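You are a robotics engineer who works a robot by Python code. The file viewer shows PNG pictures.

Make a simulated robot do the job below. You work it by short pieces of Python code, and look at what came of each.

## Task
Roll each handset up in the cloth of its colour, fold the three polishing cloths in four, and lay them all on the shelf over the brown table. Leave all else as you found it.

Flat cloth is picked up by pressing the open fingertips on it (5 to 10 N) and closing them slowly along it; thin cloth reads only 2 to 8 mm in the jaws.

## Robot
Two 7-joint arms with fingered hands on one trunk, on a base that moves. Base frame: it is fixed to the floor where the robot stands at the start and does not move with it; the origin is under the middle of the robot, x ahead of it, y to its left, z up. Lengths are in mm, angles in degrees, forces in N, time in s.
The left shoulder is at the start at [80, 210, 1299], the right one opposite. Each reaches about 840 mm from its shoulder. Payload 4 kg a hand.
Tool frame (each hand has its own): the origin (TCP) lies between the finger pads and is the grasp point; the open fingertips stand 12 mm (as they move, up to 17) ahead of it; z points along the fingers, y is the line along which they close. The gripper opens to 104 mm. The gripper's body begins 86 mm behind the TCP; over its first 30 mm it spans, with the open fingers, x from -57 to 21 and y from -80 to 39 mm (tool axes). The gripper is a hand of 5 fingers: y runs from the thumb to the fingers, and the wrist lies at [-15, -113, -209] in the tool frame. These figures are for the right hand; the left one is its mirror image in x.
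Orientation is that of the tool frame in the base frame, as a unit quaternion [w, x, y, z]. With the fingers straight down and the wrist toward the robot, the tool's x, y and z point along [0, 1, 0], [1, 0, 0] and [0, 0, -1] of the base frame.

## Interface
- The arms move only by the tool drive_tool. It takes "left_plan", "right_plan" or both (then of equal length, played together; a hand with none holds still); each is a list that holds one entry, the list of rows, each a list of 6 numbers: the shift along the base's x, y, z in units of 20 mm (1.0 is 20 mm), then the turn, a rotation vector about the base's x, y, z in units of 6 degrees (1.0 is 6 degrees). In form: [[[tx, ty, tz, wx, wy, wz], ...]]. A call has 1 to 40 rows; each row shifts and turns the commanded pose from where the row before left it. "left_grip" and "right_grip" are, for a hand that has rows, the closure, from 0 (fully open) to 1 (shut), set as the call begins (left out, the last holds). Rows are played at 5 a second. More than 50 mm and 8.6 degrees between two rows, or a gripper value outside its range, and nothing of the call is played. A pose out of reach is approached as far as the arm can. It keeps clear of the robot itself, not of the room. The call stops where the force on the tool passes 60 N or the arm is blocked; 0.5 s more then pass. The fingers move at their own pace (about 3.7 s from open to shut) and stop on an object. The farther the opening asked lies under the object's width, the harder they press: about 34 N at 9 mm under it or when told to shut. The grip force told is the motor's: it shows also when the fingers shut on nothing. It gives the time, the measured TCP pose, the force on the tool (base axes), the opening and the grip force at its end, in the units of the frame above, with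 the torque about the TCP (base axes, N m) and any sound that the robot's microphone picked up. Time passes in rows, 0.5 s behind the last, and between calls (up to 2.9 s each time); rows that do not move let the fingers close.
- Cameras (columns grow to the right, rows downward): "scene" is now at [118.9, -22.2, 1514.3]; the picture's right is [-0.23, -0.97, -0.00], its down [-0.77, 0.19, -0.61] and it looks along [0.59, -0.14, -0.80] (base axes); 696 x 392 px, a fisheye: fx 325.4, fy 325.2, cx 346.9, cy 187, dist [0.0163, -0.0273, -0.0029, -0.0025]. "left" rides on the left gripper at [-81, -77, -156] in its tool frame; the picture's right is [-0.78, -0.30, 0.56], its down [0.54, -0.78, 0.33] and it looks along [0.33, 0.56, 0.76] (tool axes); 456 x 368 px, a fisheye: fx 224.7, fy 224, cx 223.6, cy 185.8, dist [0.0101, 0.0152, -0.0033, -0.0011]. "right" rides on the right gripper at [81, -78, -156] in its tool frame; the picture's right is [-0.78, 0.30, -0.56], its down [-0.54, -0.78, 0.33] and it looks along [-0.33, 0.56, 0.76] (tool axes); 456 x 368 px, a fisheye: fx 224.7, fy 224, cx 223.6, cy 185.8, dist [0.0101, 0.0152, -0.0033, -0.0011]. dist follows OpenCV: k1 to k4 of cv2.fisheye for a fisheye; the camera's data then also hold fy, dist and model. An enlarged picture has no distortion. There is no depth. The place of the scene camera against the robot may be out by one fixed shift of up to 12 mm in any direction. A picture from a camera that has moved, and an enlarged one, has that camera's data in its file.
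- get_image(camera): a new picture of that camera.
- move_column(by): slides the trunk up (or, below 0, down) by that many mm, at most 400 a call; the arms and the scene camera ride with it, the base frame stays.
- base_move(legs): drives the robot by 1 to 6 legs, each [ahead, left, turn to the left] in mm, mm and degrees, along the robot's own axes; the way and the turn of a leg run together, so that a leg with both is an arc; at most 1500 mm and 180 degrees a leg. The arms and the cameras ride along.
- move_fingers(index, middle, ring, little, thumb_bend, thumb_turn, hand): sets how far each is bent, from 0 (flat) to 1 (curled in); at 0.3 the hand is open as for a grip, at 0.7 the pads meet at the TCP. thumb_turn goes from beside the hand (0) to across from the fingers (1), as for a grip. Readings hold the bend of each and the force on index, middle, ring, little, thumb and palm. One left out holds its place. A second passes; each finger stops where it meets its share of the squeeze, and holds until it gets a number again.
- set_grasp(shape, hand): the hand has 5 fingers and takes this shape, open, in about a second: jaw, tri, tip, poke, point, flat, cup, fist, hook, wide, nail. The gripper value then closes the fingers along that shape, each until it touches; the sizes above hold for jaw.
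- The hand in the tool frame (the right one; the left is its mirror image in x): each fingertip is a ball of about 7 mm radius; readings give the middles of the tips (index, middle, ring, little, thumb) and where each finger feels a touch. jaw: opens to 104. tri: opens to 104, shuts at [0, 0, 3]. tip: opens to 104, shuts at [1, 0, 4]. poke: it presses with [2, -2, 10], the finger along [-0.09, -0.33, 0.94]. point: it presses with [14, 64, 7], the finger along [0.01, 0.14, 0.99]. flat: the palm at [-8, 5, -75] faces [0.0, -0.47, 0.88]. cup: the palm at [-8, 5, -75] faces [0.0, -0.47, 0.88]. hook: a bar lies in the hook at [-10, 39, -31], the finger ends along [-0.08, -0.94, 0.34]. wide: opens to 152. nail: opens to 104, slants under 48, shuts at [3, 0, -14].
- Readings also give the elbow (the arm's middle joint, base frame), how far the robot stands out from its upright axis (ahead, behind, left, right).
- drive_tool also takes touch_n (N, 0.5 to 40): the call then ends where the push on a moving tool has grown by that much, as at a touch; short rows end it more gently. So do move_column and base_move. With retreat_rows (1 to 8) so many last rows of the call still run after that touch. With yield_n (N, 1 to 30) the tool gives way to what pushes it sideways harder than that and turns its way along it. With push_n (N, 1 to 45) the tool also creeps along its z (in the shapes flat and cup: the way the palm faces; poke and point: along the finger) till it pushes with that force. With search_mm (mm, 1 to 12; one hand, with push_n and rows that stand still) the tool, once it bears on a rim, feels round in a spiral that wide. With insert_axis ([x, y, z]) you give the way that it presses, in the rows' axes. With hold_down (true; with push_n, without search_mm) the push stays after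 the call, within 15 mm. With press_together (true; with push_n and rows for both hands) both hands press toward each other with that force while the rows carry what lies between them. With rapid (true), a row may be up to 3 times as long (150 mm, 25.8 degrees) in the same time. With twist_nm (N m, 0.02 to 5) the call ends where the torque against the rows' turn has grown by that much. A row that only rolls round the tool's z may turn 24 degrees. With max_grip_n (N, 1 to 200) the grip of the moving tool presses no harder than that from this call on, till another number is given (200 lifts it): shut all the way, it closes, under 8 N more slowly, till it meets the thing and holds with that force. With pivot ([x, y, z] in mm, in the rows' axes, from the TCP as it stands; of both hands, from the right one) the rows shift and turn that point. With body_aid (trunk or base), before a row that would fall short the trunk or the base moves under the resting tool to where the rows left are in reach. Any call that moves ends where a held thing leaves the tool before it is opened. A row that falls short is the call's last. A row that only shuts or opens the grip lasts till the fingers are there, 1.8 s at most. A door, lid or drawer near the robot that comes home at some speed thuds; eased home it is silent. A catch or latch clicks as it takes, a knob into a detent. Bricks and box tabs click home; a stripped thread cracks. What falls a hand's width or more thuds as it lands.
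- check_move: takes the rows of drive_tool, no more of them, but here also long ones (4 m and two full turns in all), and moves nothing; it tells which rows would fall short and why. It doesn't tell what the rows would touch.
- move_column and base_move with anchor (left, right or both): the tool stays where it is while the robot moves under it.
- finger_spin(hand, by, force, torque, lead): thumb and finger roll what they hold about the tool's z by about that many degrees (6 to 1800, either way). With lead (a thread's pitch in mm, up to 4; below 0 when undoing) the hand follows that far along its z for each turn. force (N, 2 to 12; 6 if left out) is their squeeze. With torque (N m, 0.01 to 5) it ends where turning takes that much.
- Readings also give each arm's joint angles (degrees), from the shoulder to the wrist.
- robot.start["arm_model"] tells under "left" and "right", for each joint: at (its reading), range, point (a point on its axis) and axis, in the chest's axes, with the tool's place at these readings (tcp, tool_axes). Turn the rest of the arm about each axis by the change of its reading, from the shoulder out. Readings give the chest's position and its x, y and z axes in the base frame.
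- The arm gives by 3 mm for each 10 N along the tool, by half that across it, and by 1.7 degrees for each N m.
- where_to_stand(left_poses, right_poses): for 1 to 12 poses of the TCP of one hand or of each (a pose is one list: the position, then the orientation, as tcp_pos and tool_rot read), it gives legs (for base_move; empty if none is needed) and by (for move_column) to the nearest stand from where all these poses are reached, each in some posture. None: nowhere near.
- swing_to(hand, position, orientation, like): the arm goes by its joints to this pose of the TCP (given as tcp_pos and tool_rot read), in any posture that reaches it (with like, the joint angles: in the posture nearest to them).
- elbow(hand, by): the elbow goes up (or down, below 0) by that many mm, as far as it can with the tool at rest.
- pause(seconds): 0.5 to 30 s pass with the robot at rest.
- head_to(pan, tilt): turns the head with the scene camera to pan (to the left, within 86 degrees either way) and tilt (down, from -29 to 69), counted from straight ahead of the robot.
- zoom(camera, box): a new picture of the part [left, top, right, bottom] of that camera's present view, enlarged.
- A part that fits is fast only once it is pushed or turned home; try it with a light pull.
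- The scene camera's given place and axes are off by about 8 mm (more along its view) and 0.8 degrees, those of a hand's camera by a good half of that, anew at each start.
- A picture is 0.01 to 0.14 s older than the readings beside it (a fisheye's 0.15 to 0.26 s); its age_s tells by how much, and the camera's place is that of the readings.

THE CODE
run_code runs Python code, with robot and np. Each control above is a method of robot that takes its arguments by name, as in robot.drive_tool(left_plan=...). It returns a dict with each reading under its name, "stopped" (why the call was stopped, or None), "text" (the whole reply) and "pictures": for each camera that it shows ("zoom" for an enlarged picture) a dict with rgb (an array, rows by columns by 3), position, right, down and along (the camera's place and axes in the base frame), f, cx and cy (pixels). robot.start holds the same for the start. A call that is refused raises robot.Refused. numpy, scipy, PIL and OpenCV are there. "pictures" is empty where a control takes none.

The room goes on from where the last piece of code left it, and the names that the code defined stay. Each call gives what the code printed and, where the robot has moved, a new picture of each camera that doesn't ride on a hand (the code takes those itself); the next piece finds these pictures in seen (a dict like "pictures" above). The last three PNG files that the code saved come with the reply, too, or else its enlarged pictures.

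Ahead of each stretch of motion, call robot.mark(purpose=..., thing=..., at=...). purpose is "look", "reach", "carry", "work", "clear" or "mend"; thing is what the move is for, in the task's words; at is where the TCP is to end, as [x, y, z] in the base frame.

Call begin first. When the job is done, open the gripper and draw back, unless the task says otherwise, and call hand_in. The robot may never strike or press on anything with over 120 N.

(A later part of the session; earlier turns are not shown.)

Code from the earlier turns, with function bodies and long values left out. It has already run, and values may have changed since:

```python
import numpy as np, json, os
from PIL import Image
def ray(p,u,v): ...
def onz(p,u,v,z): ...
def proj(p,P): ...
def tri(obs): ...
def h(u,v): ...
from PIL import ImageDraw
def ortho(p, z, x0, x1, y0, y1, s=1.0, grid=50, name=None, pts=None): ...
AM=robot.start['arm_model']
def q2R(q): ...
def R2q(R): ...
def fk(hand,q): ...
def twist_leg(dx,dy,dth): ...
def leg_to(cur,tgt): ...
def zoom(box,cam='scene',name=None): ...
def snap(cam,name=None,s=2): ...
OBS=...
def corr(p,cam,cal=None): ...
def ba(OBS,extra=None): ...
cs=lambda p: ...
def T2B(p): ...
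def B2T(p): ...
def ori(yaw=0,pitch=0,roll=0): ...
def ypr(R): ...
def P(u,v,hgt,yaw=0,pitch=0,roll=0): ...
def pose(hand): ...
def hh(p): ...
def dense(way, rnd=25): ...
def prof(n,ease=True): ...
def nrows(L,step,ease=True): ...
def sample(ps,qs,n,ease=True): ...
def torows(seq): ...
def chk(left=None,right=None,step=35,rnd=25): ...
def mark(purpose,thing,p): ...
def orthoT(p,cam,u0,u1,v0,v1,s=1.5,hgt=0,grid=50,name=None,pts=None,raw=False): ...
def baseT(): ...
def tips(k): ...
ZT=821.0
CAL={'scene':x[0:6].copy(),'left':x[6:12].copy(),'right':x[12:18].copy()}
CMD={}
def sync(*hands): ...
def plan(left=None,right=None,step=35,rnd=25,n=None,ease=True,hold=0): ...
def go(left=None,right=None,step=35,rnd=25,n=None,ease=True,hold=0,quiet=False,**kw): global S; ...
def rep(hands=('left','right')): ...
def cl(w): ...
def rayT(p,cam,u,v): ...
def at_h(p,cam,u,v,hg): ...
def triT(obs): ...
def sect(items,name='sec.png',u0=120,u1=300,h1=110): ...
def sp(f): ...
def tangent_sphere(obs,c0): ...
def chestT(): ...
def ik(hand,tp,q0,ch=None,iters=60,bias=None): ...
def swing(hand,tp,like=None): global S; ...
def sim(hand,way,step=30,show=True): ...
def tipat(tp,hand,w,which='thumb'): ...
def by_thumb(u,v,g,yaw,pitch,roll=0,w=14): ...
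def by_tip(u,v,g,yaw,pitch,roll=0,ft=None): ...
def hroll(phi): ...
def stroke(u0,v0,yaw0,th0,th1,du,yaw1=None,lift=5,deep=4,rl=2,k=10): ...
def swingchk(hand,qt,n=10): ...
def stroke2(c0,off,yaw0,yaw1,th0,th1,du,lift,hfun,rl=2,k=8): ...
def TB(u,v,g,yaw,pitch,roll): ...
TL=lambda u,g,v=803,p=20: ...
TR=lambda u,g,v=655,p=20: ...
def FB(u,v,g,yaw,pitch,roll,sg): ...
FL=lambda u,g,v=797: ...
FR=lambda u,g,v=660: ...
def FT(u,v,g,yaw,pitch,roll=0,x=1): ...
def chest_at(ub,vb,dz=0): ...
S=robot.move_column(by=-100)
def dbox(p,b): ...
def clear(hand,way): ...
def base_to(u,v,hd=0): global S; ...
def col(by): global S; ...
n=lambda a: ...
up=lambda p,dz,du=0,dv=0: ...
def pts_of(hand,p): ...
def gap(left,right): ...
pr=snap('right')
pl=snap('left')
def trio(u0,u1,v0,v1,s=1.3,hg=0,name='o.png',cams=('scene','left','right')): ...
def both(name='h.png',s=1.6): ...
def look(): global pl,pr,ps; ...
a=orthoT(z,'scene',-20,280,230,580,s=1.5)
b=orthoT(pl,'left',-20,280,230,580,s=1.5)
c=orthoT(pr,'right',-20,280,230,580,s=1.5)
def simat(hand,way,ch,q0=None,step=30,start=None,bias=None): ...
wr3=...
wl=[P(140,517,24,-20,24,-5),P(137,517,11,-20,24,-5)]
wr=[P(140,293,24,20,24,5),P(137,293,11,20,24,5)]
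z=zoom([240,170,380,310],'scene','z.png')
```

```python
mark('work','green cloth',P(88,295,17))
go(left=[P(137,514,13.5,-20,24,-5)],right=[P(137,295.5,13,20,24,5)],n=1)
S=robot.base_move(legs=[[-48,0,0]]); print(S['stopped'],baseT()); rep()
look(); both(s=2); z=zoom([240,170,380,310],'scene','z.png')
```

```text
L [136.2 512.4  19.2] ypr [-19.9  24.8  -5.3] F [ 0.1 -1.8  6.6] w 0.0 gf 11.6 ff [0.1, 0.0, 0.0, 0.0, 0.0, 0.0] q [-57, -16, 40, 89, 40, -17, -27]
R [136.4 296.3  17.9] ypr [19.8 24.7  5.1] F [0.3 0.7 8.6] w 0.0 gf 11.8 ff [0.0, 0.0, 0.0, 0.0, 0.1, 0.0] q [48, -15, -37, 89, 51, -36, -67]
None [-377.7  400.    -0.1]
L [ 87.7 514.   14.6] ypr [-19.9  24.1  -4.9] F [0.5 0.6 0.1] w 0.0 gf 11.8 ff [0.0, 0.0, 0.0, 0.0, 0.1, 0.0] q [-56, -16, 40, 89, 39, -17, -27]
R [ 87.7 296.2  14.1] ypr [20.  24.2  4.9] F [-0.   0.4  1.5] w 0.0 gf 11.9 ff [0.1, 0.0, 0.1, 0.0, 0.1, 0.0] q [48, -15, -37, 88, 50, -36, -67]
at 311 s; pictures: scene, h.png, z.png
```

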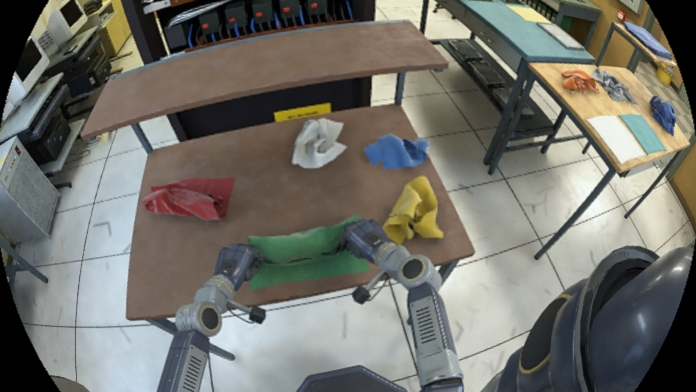

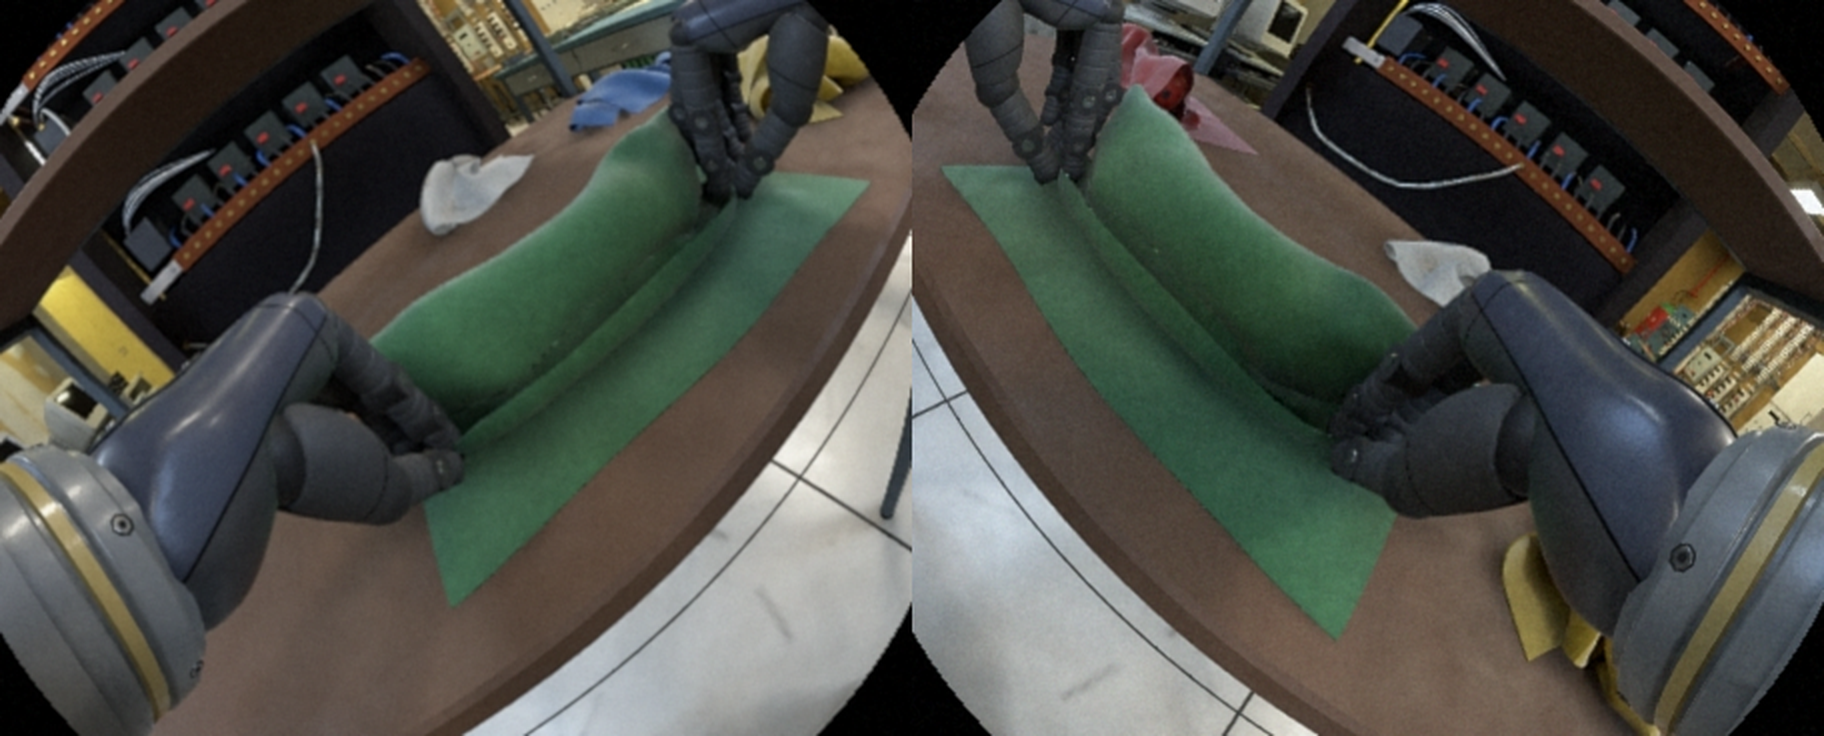

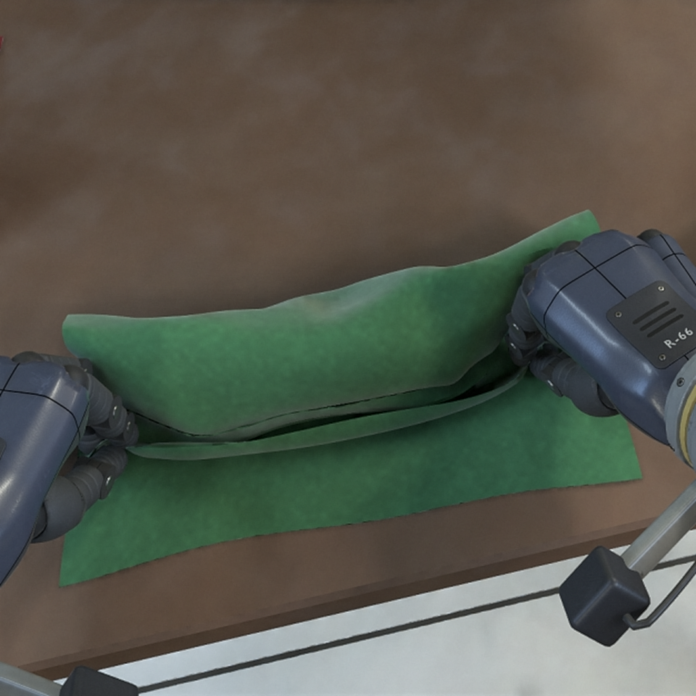

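```python
a=orthoT(z,'scene',-30,260,230,580,s=1.5); b=orthoT(pl,'left',-30,260,230,580,s=1.5); c=orthoT(pr,'right',-30,260,230,580,s=1.5)
Image.fromarray(np.hstack([np.array(a),np.array(b),np.array(c)])).save('o.png')
z1=zoom([170,40,400,270],'left','z1.png'); z2=zoom([20,20,250,250],'right','z2.png')
print(triT([(pl,'left',*h(452,606)),(pr,'right',*h(31,166)),(z,'scene',59,586)]),triT([(pl,'left',*h(868,181)),(pr,'right',*h(427,640)),(z,'scene',641,479)]))
print(triT([(pr,'right',*h(222,86)),(z,'scene',67,315)]))
```

```text
(array([ 31.3, 550. ,  -0.5]), array([1.4, 0.8, 2. ])) (array([ 18.5, 265.9,  -0.5]), array([2.3, 3.6, 2.6]))
(array([135.6, 529.4,  60.7]), array([3.2, 3.2]))
at 311 s; pictures: o.png, z1.png, z2.png
```

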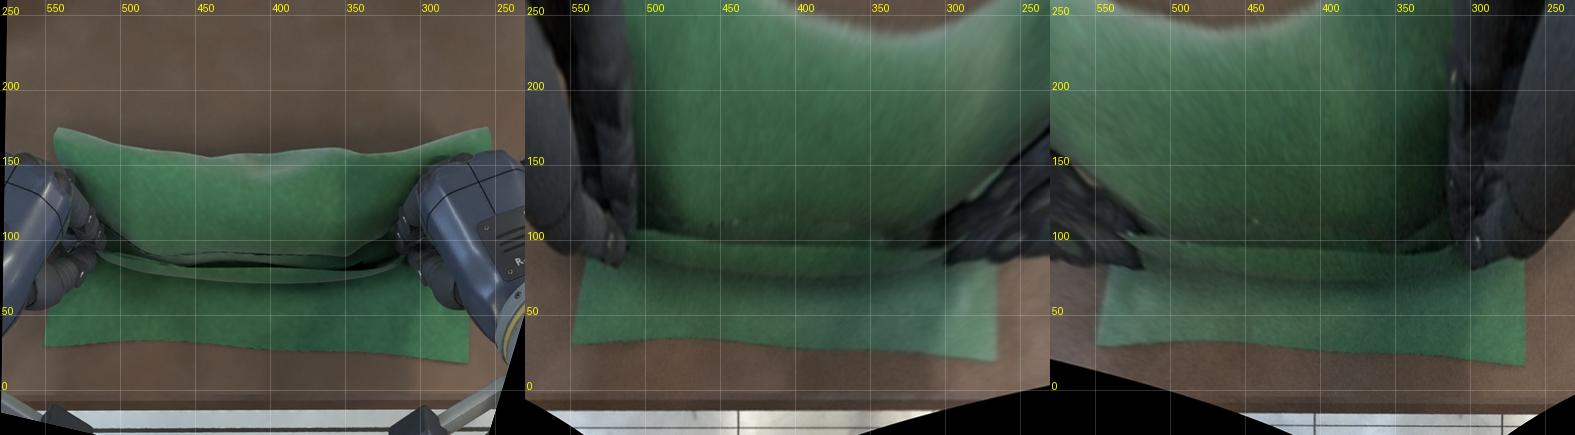

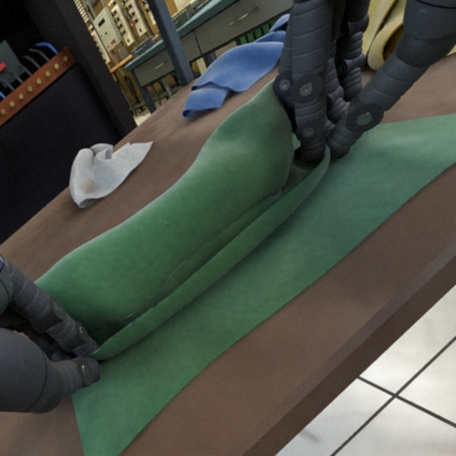

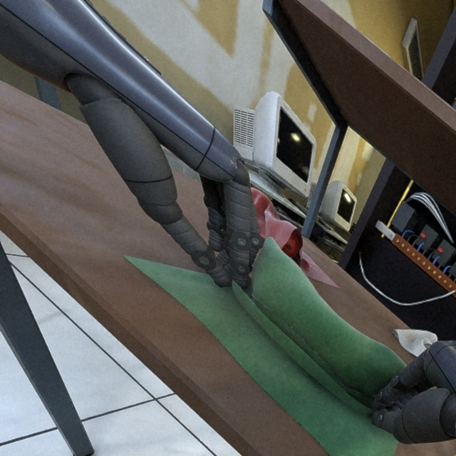

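```python
sync()
def mk(arc,vl,vr,dl=0,dr=0):
    return [P(u+dl*f,vl,hg,-y,p,-5) for u,hg,p,y,f in arc],[P(u+dr*f,vr,hg,y,p,5) for u,hg,p,y,f in arc]
arc=[(78,45,24,20,0),(95,105,22,18,.2),(165,148,18,15,.5),(240,118,14,12,.8),(296,55,12,10,1),(301,32,8,10,1)]
wl,wr=mk(arc,514,293,6,-6)
sim('left',wl); sim('right',wr); gap(wl,wr); clear('left',wl)
r=robot.check_move(**plan(wl,wr,28)); print(r['text'][:200]); print(S['chest position'])
```

```text
end [-21.  44.  42.  41.  -3. -37. -29.   0.] min [-56. -17.  35.  41.  -3. -57. -30.   0.] max [-21.  44.  43. 105.  39. -18. -14.   0.] elbow [-121.1  533.2  266.5]
end [ 16.  44. -53.  46.  29. -33.  14.   0.] min [ 16. -17. -59.  46.  18. -51. -67.   0.] max [ 53.  44. -36. 105.  50. -33.  16.   0.] elbow [-113.8  125.5  269. ]
hand gap min 76 at 30 end 76
left clear (shelf, table): {'wrist': (125, 120), 'cam': (158, 122), 'neck': (131, 85), 'back': (107, 57), 'fing': (132, 38)}
every row is in reach
left fingertips at the last pose, as now bent (base frame): [[995.0, -232.0, 849.0], [1011.0, -232.0, 848.0], [1028.0, -233.0, 851.0], [1043.0, -238.0, 861.0], [1001.0, -221.0, 8
[930.5, 462.8, 1314.4]
at 311 s; pictures: scene
```

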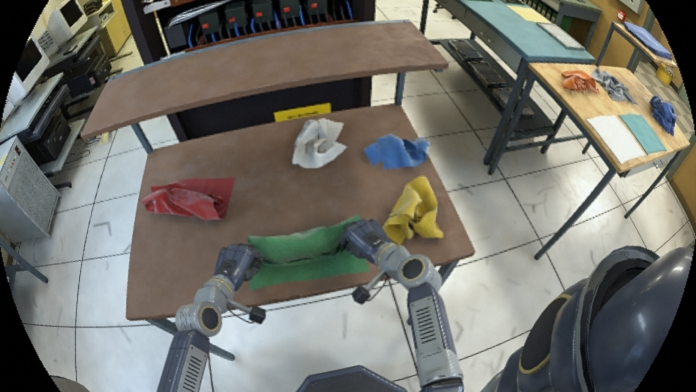

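```python
mark('mend','green cloth',wr[-1])
go(left=wl[:3],right=wr[:3],step=28)
look(); both(s=2); z=zoom([230,160,390,320],'scene','z.png')
```

```text
L [169.  513.1 148.5] ypr [-15.3  17.7  -5.3] F [-0.3  0.1 -1.1] w 0.0 gf 12.0 ff [0.0, 0.0, 0.0, 0.1, 0.0, 0.0] q [-40, 13, 42, 99, 14, -58, -21]
R [162.7 292.6 148. ] ypr [15.2 18.   5.1] F [ 0.6  0.  -1.5] w 0.0 gf 11.4 ff [0.1, 0.0, 0.0, 0.0, 0.1, 0.0] q [45, 14, -57, 101, 18, -53, 0]
at 314 s; pictures: scene, h.png, z.png
```

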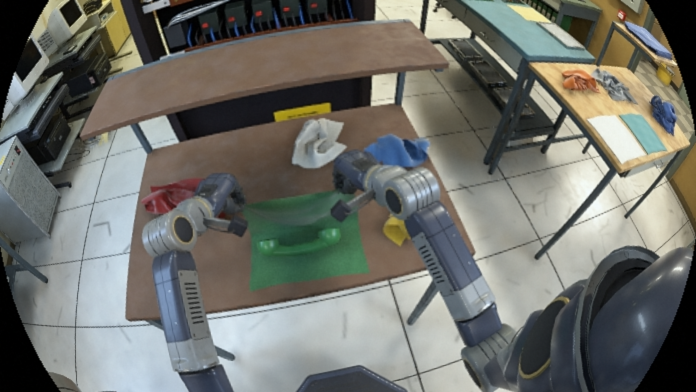

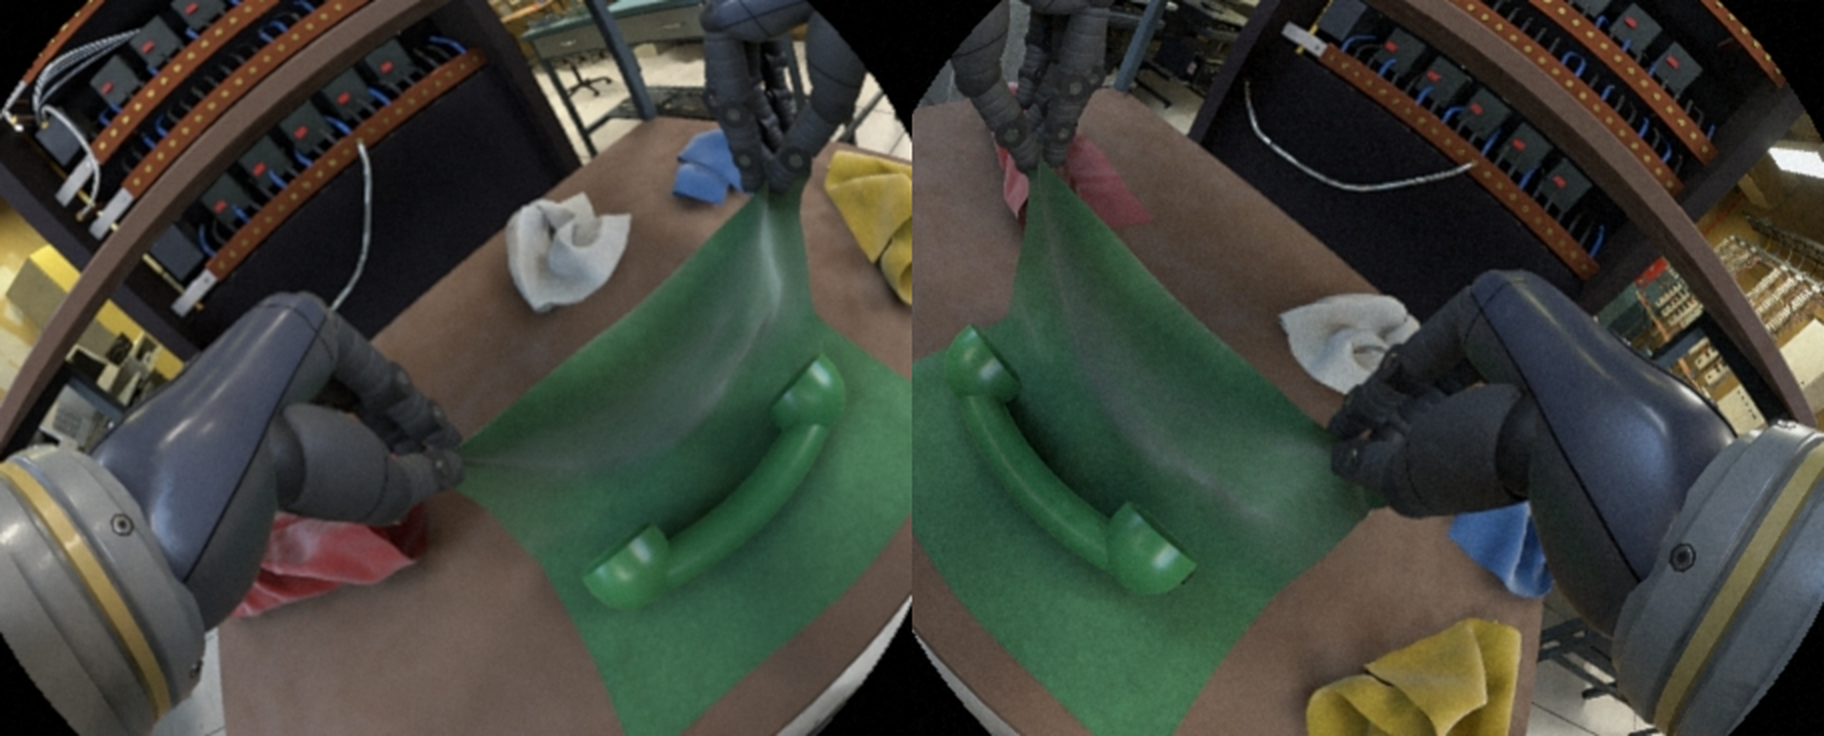

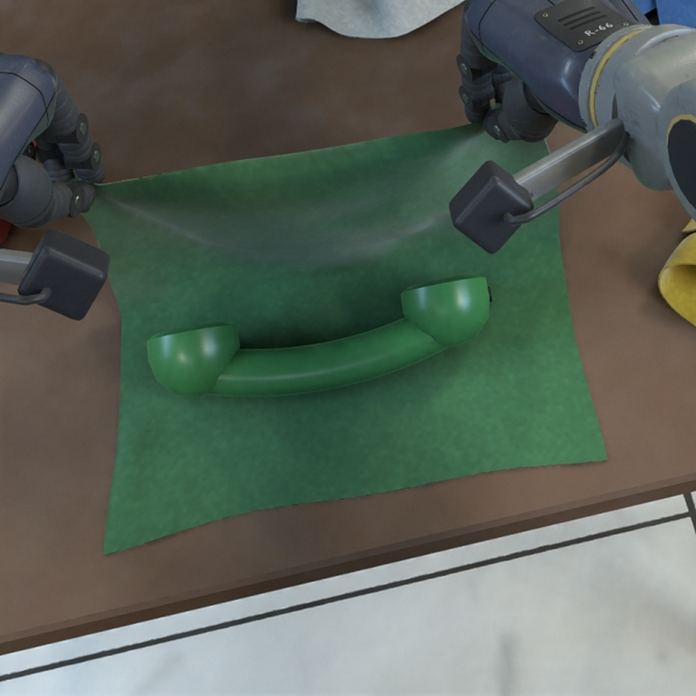

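```python
print(triT([(pl,'left',*h(630,568)),(pr,'right',*h(68,362))]),triT([(pl,'left',*h(810,394)),(pr,'right',*h(238,548))]))
print(at_h(z,'scene',104,555,0),at_h(z,'scene',606,460,0))
arc2=[(240,118,14,12,.8),(300,58,14,10,1),(303,30,10,10,1),(300,15,3,10,1)]
wl,wr=mk(arc2,514,293,6,-6)
go(left=wl,right=wr,step=24)
look(); both(s=2); z=zoom([230,140,390,300],'scene','z.png')
```

```text
(array([117.8, 486.6,  36. ]), array([0.2, 0.2])) (array([116.4, 336.4,  30. ]), array([0.5, 0.5]))
[ 25.7 550.5   0. ] [ 15.1 268.8   0. ]
L [306.8 513.6  14.9] ypr [-10.2   3.   -4.8] F [ 0.4 -0.7  1.4] w 0.0 gf 11.8 ff [0.1, 0.0, 0.0, 0.0, 0.0, 0.0] q [-18, 46, 40, 35, -8, -39, -24]
R [294.8 292.5  15.3] ypr [10.1  2.9  5. ] F [ 0.6 -1.7  3.8] w 0.0 gf 12.2 ff [0.0, 0.0, 0.0, 0.0, 0.0, 0.0] q [13, 46, -51, 40, 33, -36, 11]
at 317 s; pictures: scene, h.png, z.png
```

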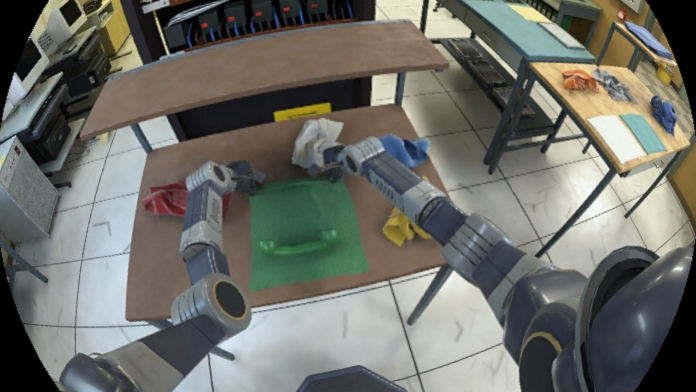

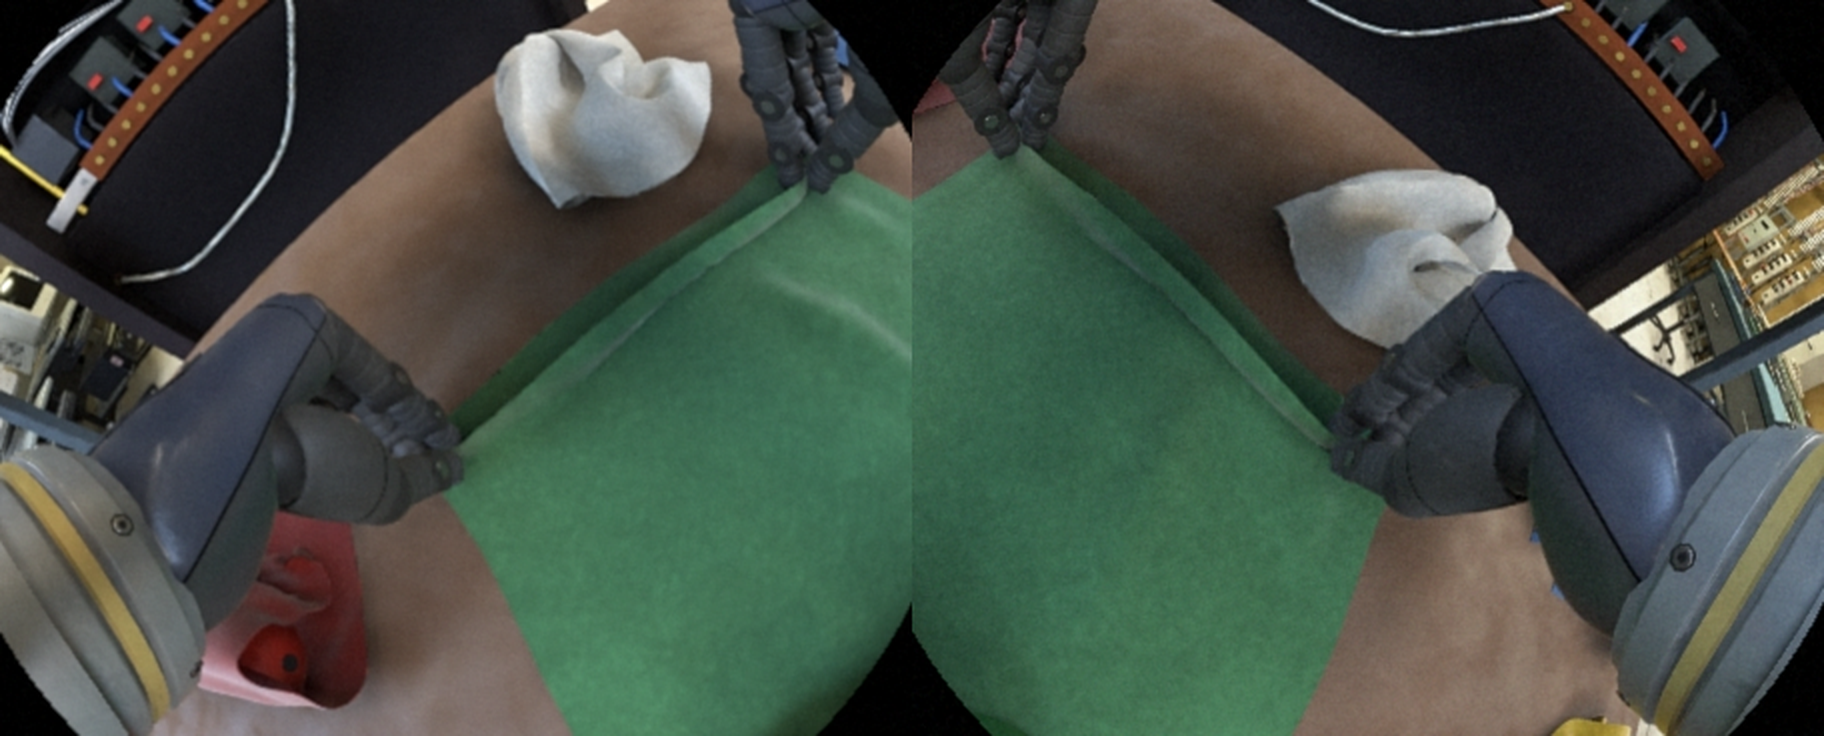

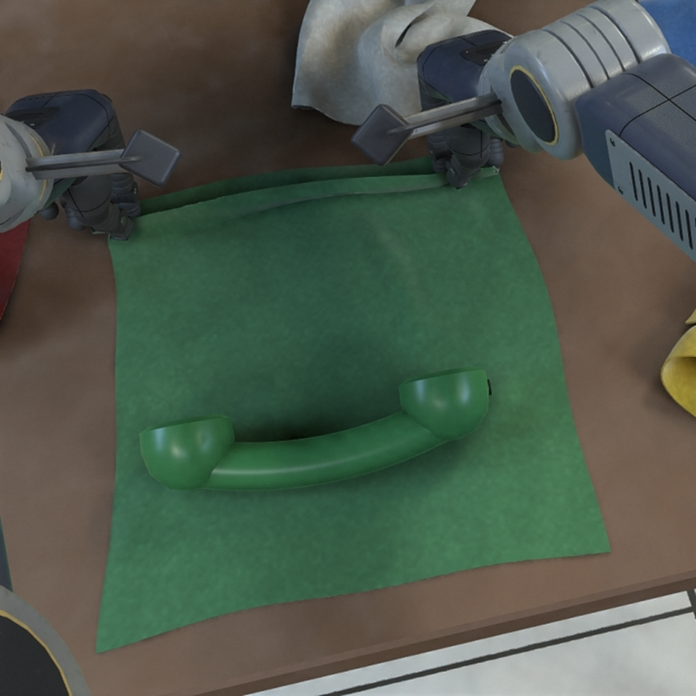

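```python
mark('mend','green cloth',P(318,292,10))
go(left=[P(306,513,9,-10,0,-5)],right=[P(296,292,10,10,0,5)],n=1)
go(left=[P(325,510,9,-10,0,-5)],right=[P(317,294,10,10,0,5)],n=8,ease=False,left_grip=cl(46),right_grip=cl(46))
look(); both(s=2); z=zoom([230,140,390,300],'scene','z.png')
```

```text
L [308.  512.6  12.4] ypr [-10.2   0.4  -5. ] F [0.8 0.  6.4] w 0.0 gf 12.1 ff [0.1, 0.0, 0.0, 0.0, 0.0, 0.1] q [-16, 49, 39, 30, -11, -40, -22]
R [297.  292.5  12.5] ypr [10.2  0.3  5.1] F [-1.8 -1.1  7.3] w 0.0 gf 11.7 ff [0.0, 0.0, 0.0, 0.0, 0.1, 0.0] q [10, 48, -50, 35, 36, -37, 9]
L [329.1 509.6  12.3] ypr [-10.1   0.6  -4.8] F [ 1.5 -0.8  4.5] w 44.5 gf 0.0 ff [0.1, 5.8, 0.0, 0.0, 0.0, 0.0] q [-12, 55, 37, 18, -14, -34, -19]
R [318.5 294.4  12.6] ypr [10.2  0.5  5. ] F [-1.3 -0.2  6.7] w 44.5 gf 0.1 ff [0.0, 0.1, 0.1, 0.0, 0.0, 0.0] q [5, 53, -48, 25, 42, -33, 3]
at 319 s; pictures: scene, h.png, z.png
```

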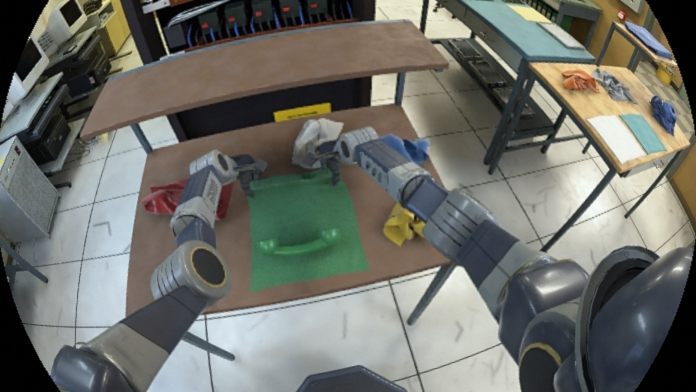

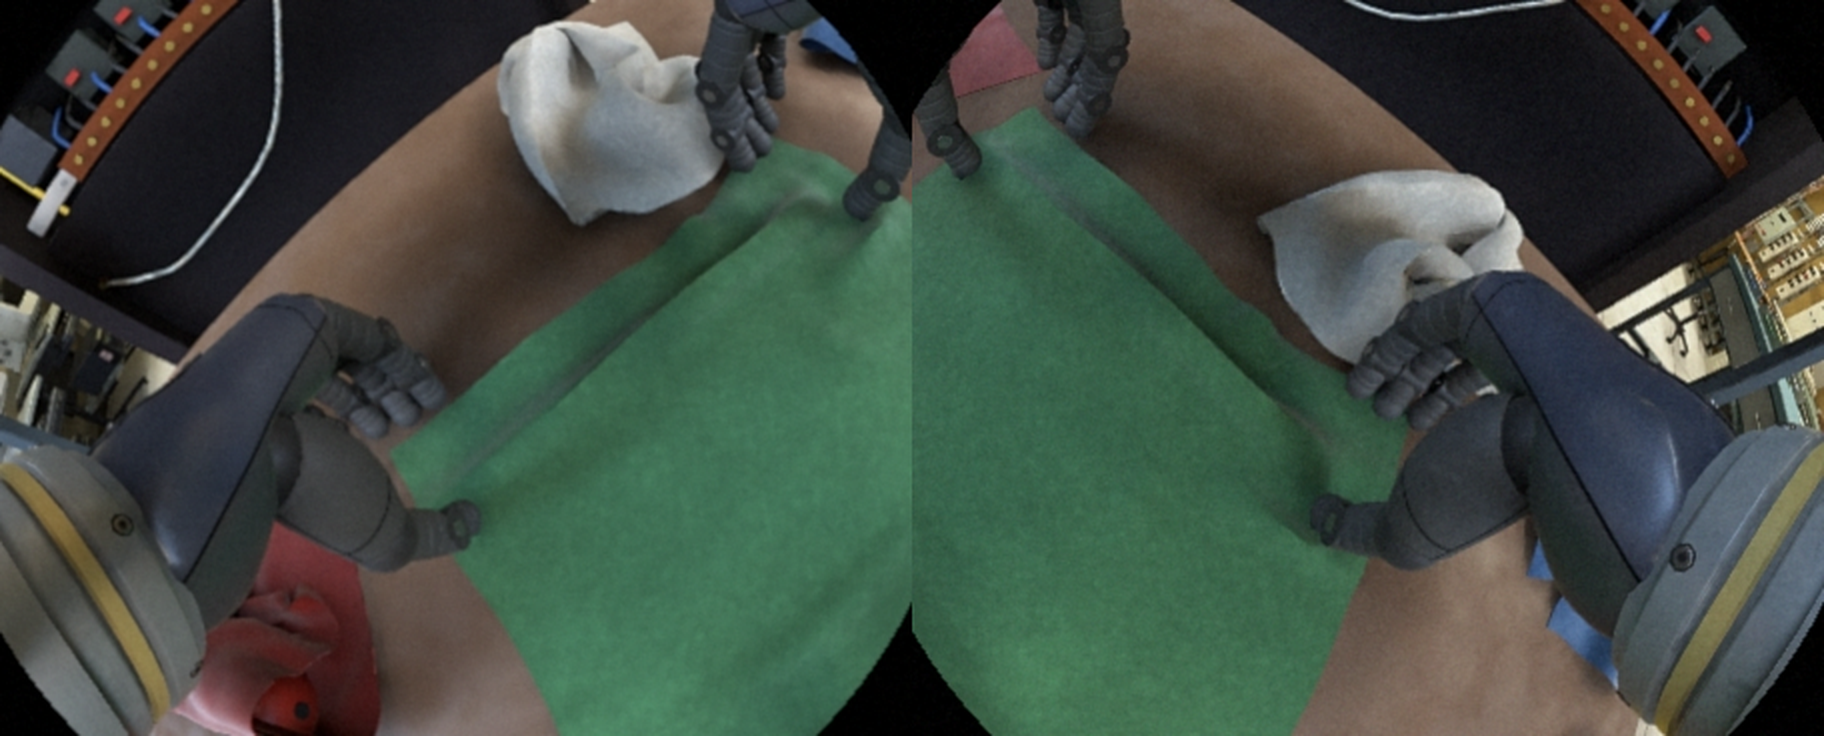

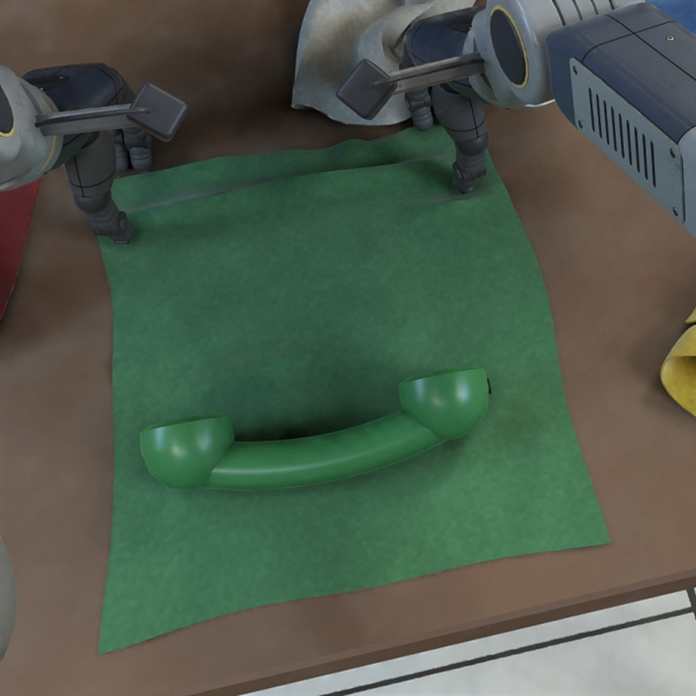

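```python
print(at_h(z,'scene',100,653,0),at_h(z,'scene',609,543,0))
TL=lambda u,v,g,w=8,pitch=38,yaw=28: by_thumb(u,v,g,-yaw,pitch,0,w)
TR=lambda u,v,g,w=8,pitch=38,yaw=28: by_thumb(u,v,g,yaw,pitch,0,w)
wl=[up(CMD['left'],40),P(180,535,110,-18,15,-3),P(70,530,75,-26,33,0),TL(48,527,26)]
wr=[up(CMD['right'],40),P(180,280,110,18,15,3),P(70,285,75,26,33,0),TR(43,291,26)]
wl2=wl+[TL(48,527,8),TL(-3,527,8),TL(-35,527,12,44),TL(-30,527,-22,44),TL(-16,527,-22,44),TL(-15,527,0,0)]
wr2=wr+[TR(43,291,8),TR(-3,291,8),TR(-35,291,12,44),TR(-30,291,-22,44),TR(-16,291,-22,44),TR(-15,291,0,0)]
r=robot.check_move(**plan(wl2,wr2,30)); print(r['text'][:600])
sim('left',wl2); sim('right',wr2); gap(wl,wr); clear('right',wr2)
```

```text
[ 24.5 548.6   0. ] [ 21.7 266.1   0. ]
every row is in reach
left fingertips at the last pose, as now bent (base frame): [[1010.0, 71.0, 844.0], [1025.0, 63.0, 843.0], [1040.0, 55.0, 848.0], [1057.0, 53.0, 858.0], [1041.0, 110.0, 807.0]]
right fingertips at the last pose, as now bent (base frame): [[813.0, 82.0, 844.0], [797.0, 76.0, 843.0], [783.0, 70.0, 848.0], [766.0, 69.0, 858.0], [787.0, 124.0, 807.0]]
end [-84. -44.  21.  88.  68.  36. -34.   0.] min [-91. -45.  21.  16. -15. -57. -45.   0.] max [-11.  55.  44. 100.  76.  36. -18.   0.] elbow [-328.3  835.6  290.3]
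end [  59.  -33.  -16.   88.   79.  -64. -121.    0.] min [   4.  -36.  -66.   22.   23.  -64. -122.    0.] max [ 70.  54. -16. 100.  79. -33.  12.   0.] elbow [-394.4  347.5  252.6]
hand gap min 63 at 2 end 186
right clear (shelf, table): {'wrist': (81, 127), 'cam': (120, 140), 'neck': (96, 86), 'back': (122, 45), 'fing': (165, 22)}
at 319 s; pictures: scene
```

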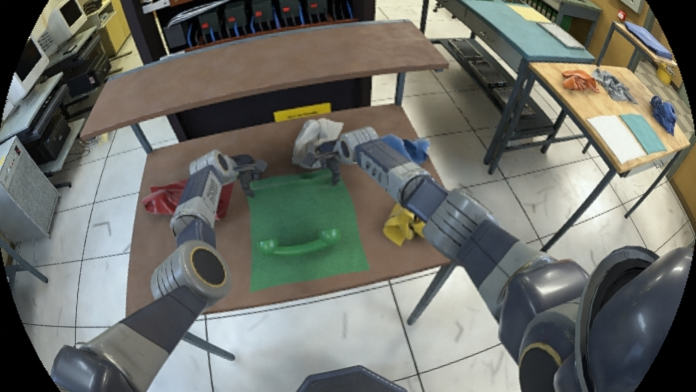

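```python
mark('reach','green cloth',TR(43,291,26))
go(left=[up(CMD['left'],40,-8),P(190,535,110,-20,18,-3)],right=[up(CMD['right'],40,-8),P(190,280,110,20,18,3)],left_grip=cl(14),right_grip=cl(14),step=35,quiet=True)
base_to(-430,402,0)
go(left=[P(70,530,75,-26,33,0),TL(47,527,24,14)],right=[P(70,285,75,26,33,0),TR(44,290,24,14)],step=30)
look(); both(s=2); trio(-60,160,230,580,s=1.5)
```

```text
base None [-427.9  403.7    0.1] None
L [ 56.4 523.4  35. ] ypr [-27.9  37.6  -0.1] F [ 0.6 -0.1 -0.3] w 11.8 gf 0.1 ff [0.0, 0.0, 0.0, 0.0, 0.0, 0.0] q [-41, -13, 35, 83, 101, -23, -100]
R [ 53.3 293.9  35. ] ypr [27.9 38.1 -0. ] F [ 2.  -1.5  1.9] w 14.1 gf 0.0 ff [0.0, 0.0, 0.0, 0.1, 0.0, 0.1] q [65, -17, -42, 83, 76, -46, -103]
at 324 s; pictures: scene, h.png, o.png
```

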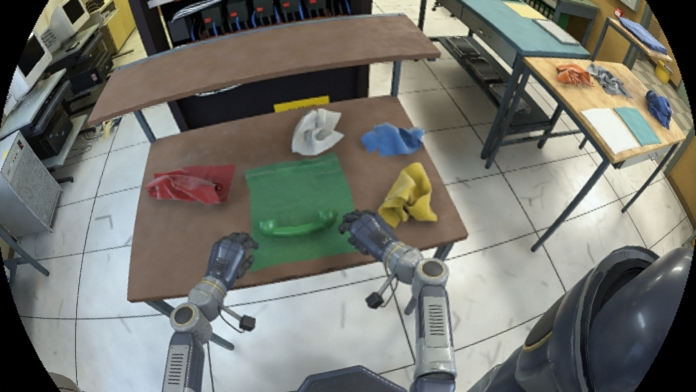

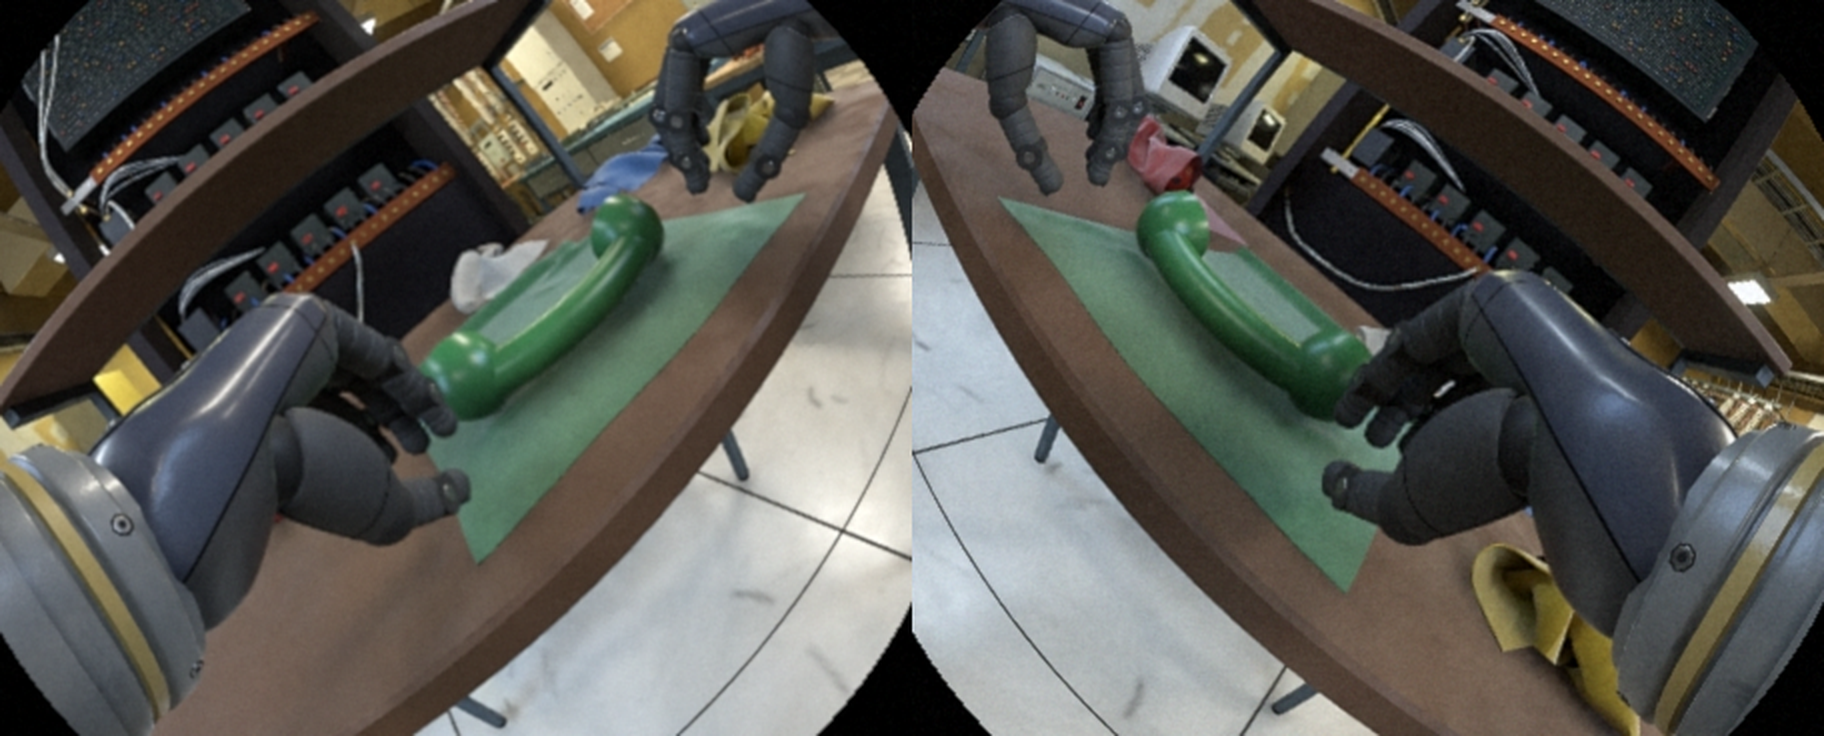

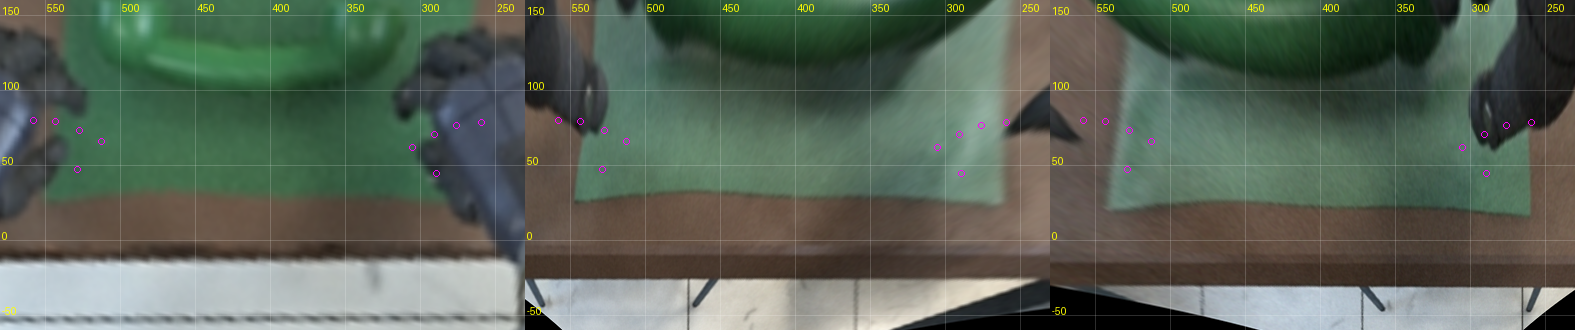

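```python
print(CAL); print(len(OBS)); print([(len(o) if hasattr(o,'__len__') else o) for o in OBS][:40])
print(triT([(pl,'left',*h(478,565)),(pr,'right',*h(87,198))]),triT([(pl,'left',*h(805,194)),(pr,'right',*h(435,592))]))
```

```text
{'scene': array([ 2. , -7.2,  6.7, -0.3, -0.6, -0.2]), 'left': array([ 0.9,  3.5, -4.9,  0.3,  0.2,  0. ]), 'right': array([-3. ,  3.4,  1.3, -0.2,  0.4,  0.1])}
7
[4, 4, 4, 4, 4, 4, 4]
(array([ 25.7, 547.4,  -1.9]), array([1.3, 1.3])) (array([ 25.8, 258.2,  -3.9]), array([1.9, 1.9]))
at 324 s; pictures: none, as the robot has not moved
```

```python
def overlay(p,cam,pts,r=7,s=1):
    q=corr(p,cam); I=Image.fromarray(p['rgb']).resize((int(p['rgb'].shape[1]*s),int(p['rgb'].shape[0]*s)),Image.LANCZOS); d=ImageDraw.Draw(I)
    for a in pts:
        X=T2B([a[0],a[1],a[2]+ZT]); uv=(proj(q,X)+.5)*s-.5; rr=r/np.linalg.norm(X-q['position'])*p['f']*s
        d.ellipse([uv[0]-rr,uv[1]-rr,uv[0]+rr,uv[1]+rr],outline=(255,0,255))
    return I
T=list(tips('left'))+list(tips('right'))
za=zoom([315,50,405,140],'left'); zb=zoom([30,45,120,135],'right'); zc=zoom([170,180,260,270],'left'); zd=zoom([190,180,280,270],'right')
im=np.vstack([np.hstack([np.array(overlay(za,'left',T)),np.array(overlay(zb,'right',T))]),np.hstack([np.array(overlay(zc,'left',T)),np.array(overlay(zd,'right',T))])])
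Image.fromarray(im).save('o.png')
```

```text
at 324 s; pictures: o.png
```

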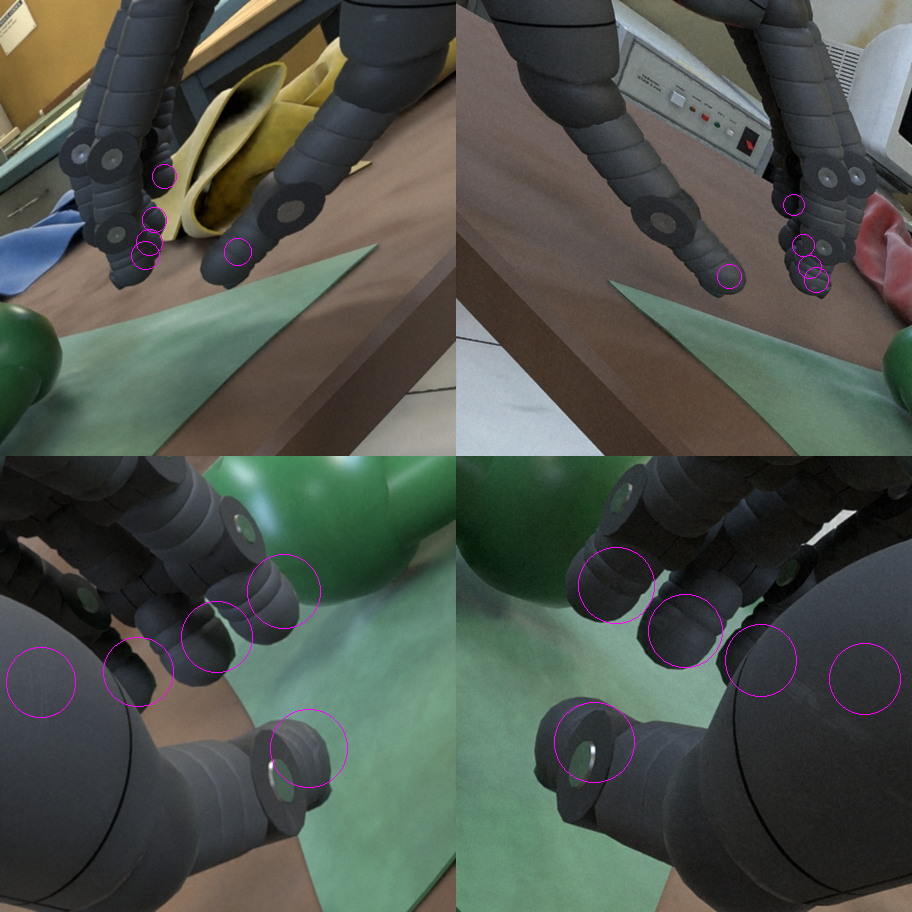

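```python
B=lambda a:T2B([a[0],a[1],a[2]+ZT])
tl,tr=tips('left'),tips('right')
KN=[('left',za,B(tr[4]),222,268),('left',za,B(tr[0]),130,268),('right',zb,B(tl[4]),272,280),('right',zb,B(tl[0]),360,282),
    ('left',zc,B(tl[0]),266,152),('left',zc,B(tl[1]),197,194),('left',zc,B(tl[4]),294,314),('right',zd,B(tr[0]),148,130),('right',zd,B(tr[1]),222,176),('right',zd,B(tr[4]),116,292)]
OBS['NL']=[('scene',z,100,653),('left',pl,*h(478,565)),('right',zb,152,280)]
OBS['NR']=[('scene',z,609,543),('left',za,378,243),('right',pr,*h(435,592))]
def extra(x):
    cal={'scene':x[0:6],'left':x[6:12],'right':x[12:18]}; out=[]
    for cam,p,X,u,v in KN:
        q=corr(p,cam,cal[cam]); e=(proj(q,X)-[u,v])/p['f']*np.linalg.norm(X-q['position']); out+=list(e/1.2)
    out.append((x[18]-(ZT+1.5))/1.0)
    return out
s_,names=ba(OBS,extra); x=s_.x
print(np.round(x[:19],2)); print('rms',np.sqrt(np.mean(s_.fun**2)),np.abs(s_.fun).max()); print(np.round(extra(x),1))
for i,nm in enumerate(names): print(nm,B2T([x[19+2*i],x[20+2*i],x[18]])[:2])
```

```text
[  9.4  -6.7   9.7  -0.3  -0.9  -0.6   5.6  -1.5  -8.7  -0.1  -0.2   0.1
  -1.4   1.2   0.3  -0.4   0.5  -0.2 822.1]
rms 1.1353659598413806 3.547885562112697
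[ 1.2 -1.5  1.5 -0.3 -0.6 -0.9 -0.9  0.   0.1  0.1  0.7  0.4 -0.7 -0.9
  0.2  1.3 -0.6  1.1  1.5  0.4 -0.4]
G_FR [354.9 539.8]
G_NR [354.5 258.4]
G_NL [ 13.5 262.7]
G_FL [ 13.  544.1]
R_NR [350.7 585.9]
R_FR [352.9 868.1]
R_NL [ 10.4 592. ]
NL [ 21.9 542.6]
NR [ 20.2 258.9]
at 324 s; pictures: none, as the robot has not moved
```

```python
CAL_OLD={k:v.copy() for k,v in CAL.items()}
CAL['scene']=x[0:6].copy(); CAL['left']=x[6:12].copy(); CAL['right']=x[12:18].copy()
ps=zoom([215,190,395,300],'scene')
trio(-50,110,230,580,s=1.7,hg=1)
a=np.array(Image.open('o.png')); 
w_=a.shape[1]//3; Image.fromarray(np.vstack([a[:,i*w_:(i+1)*w_] for i in range(3)])).resize((w_*2,a.shape[0]*6),Image.LANCZOS).save('o.png')
```

```text
at 324 s; pictures: o.png
```

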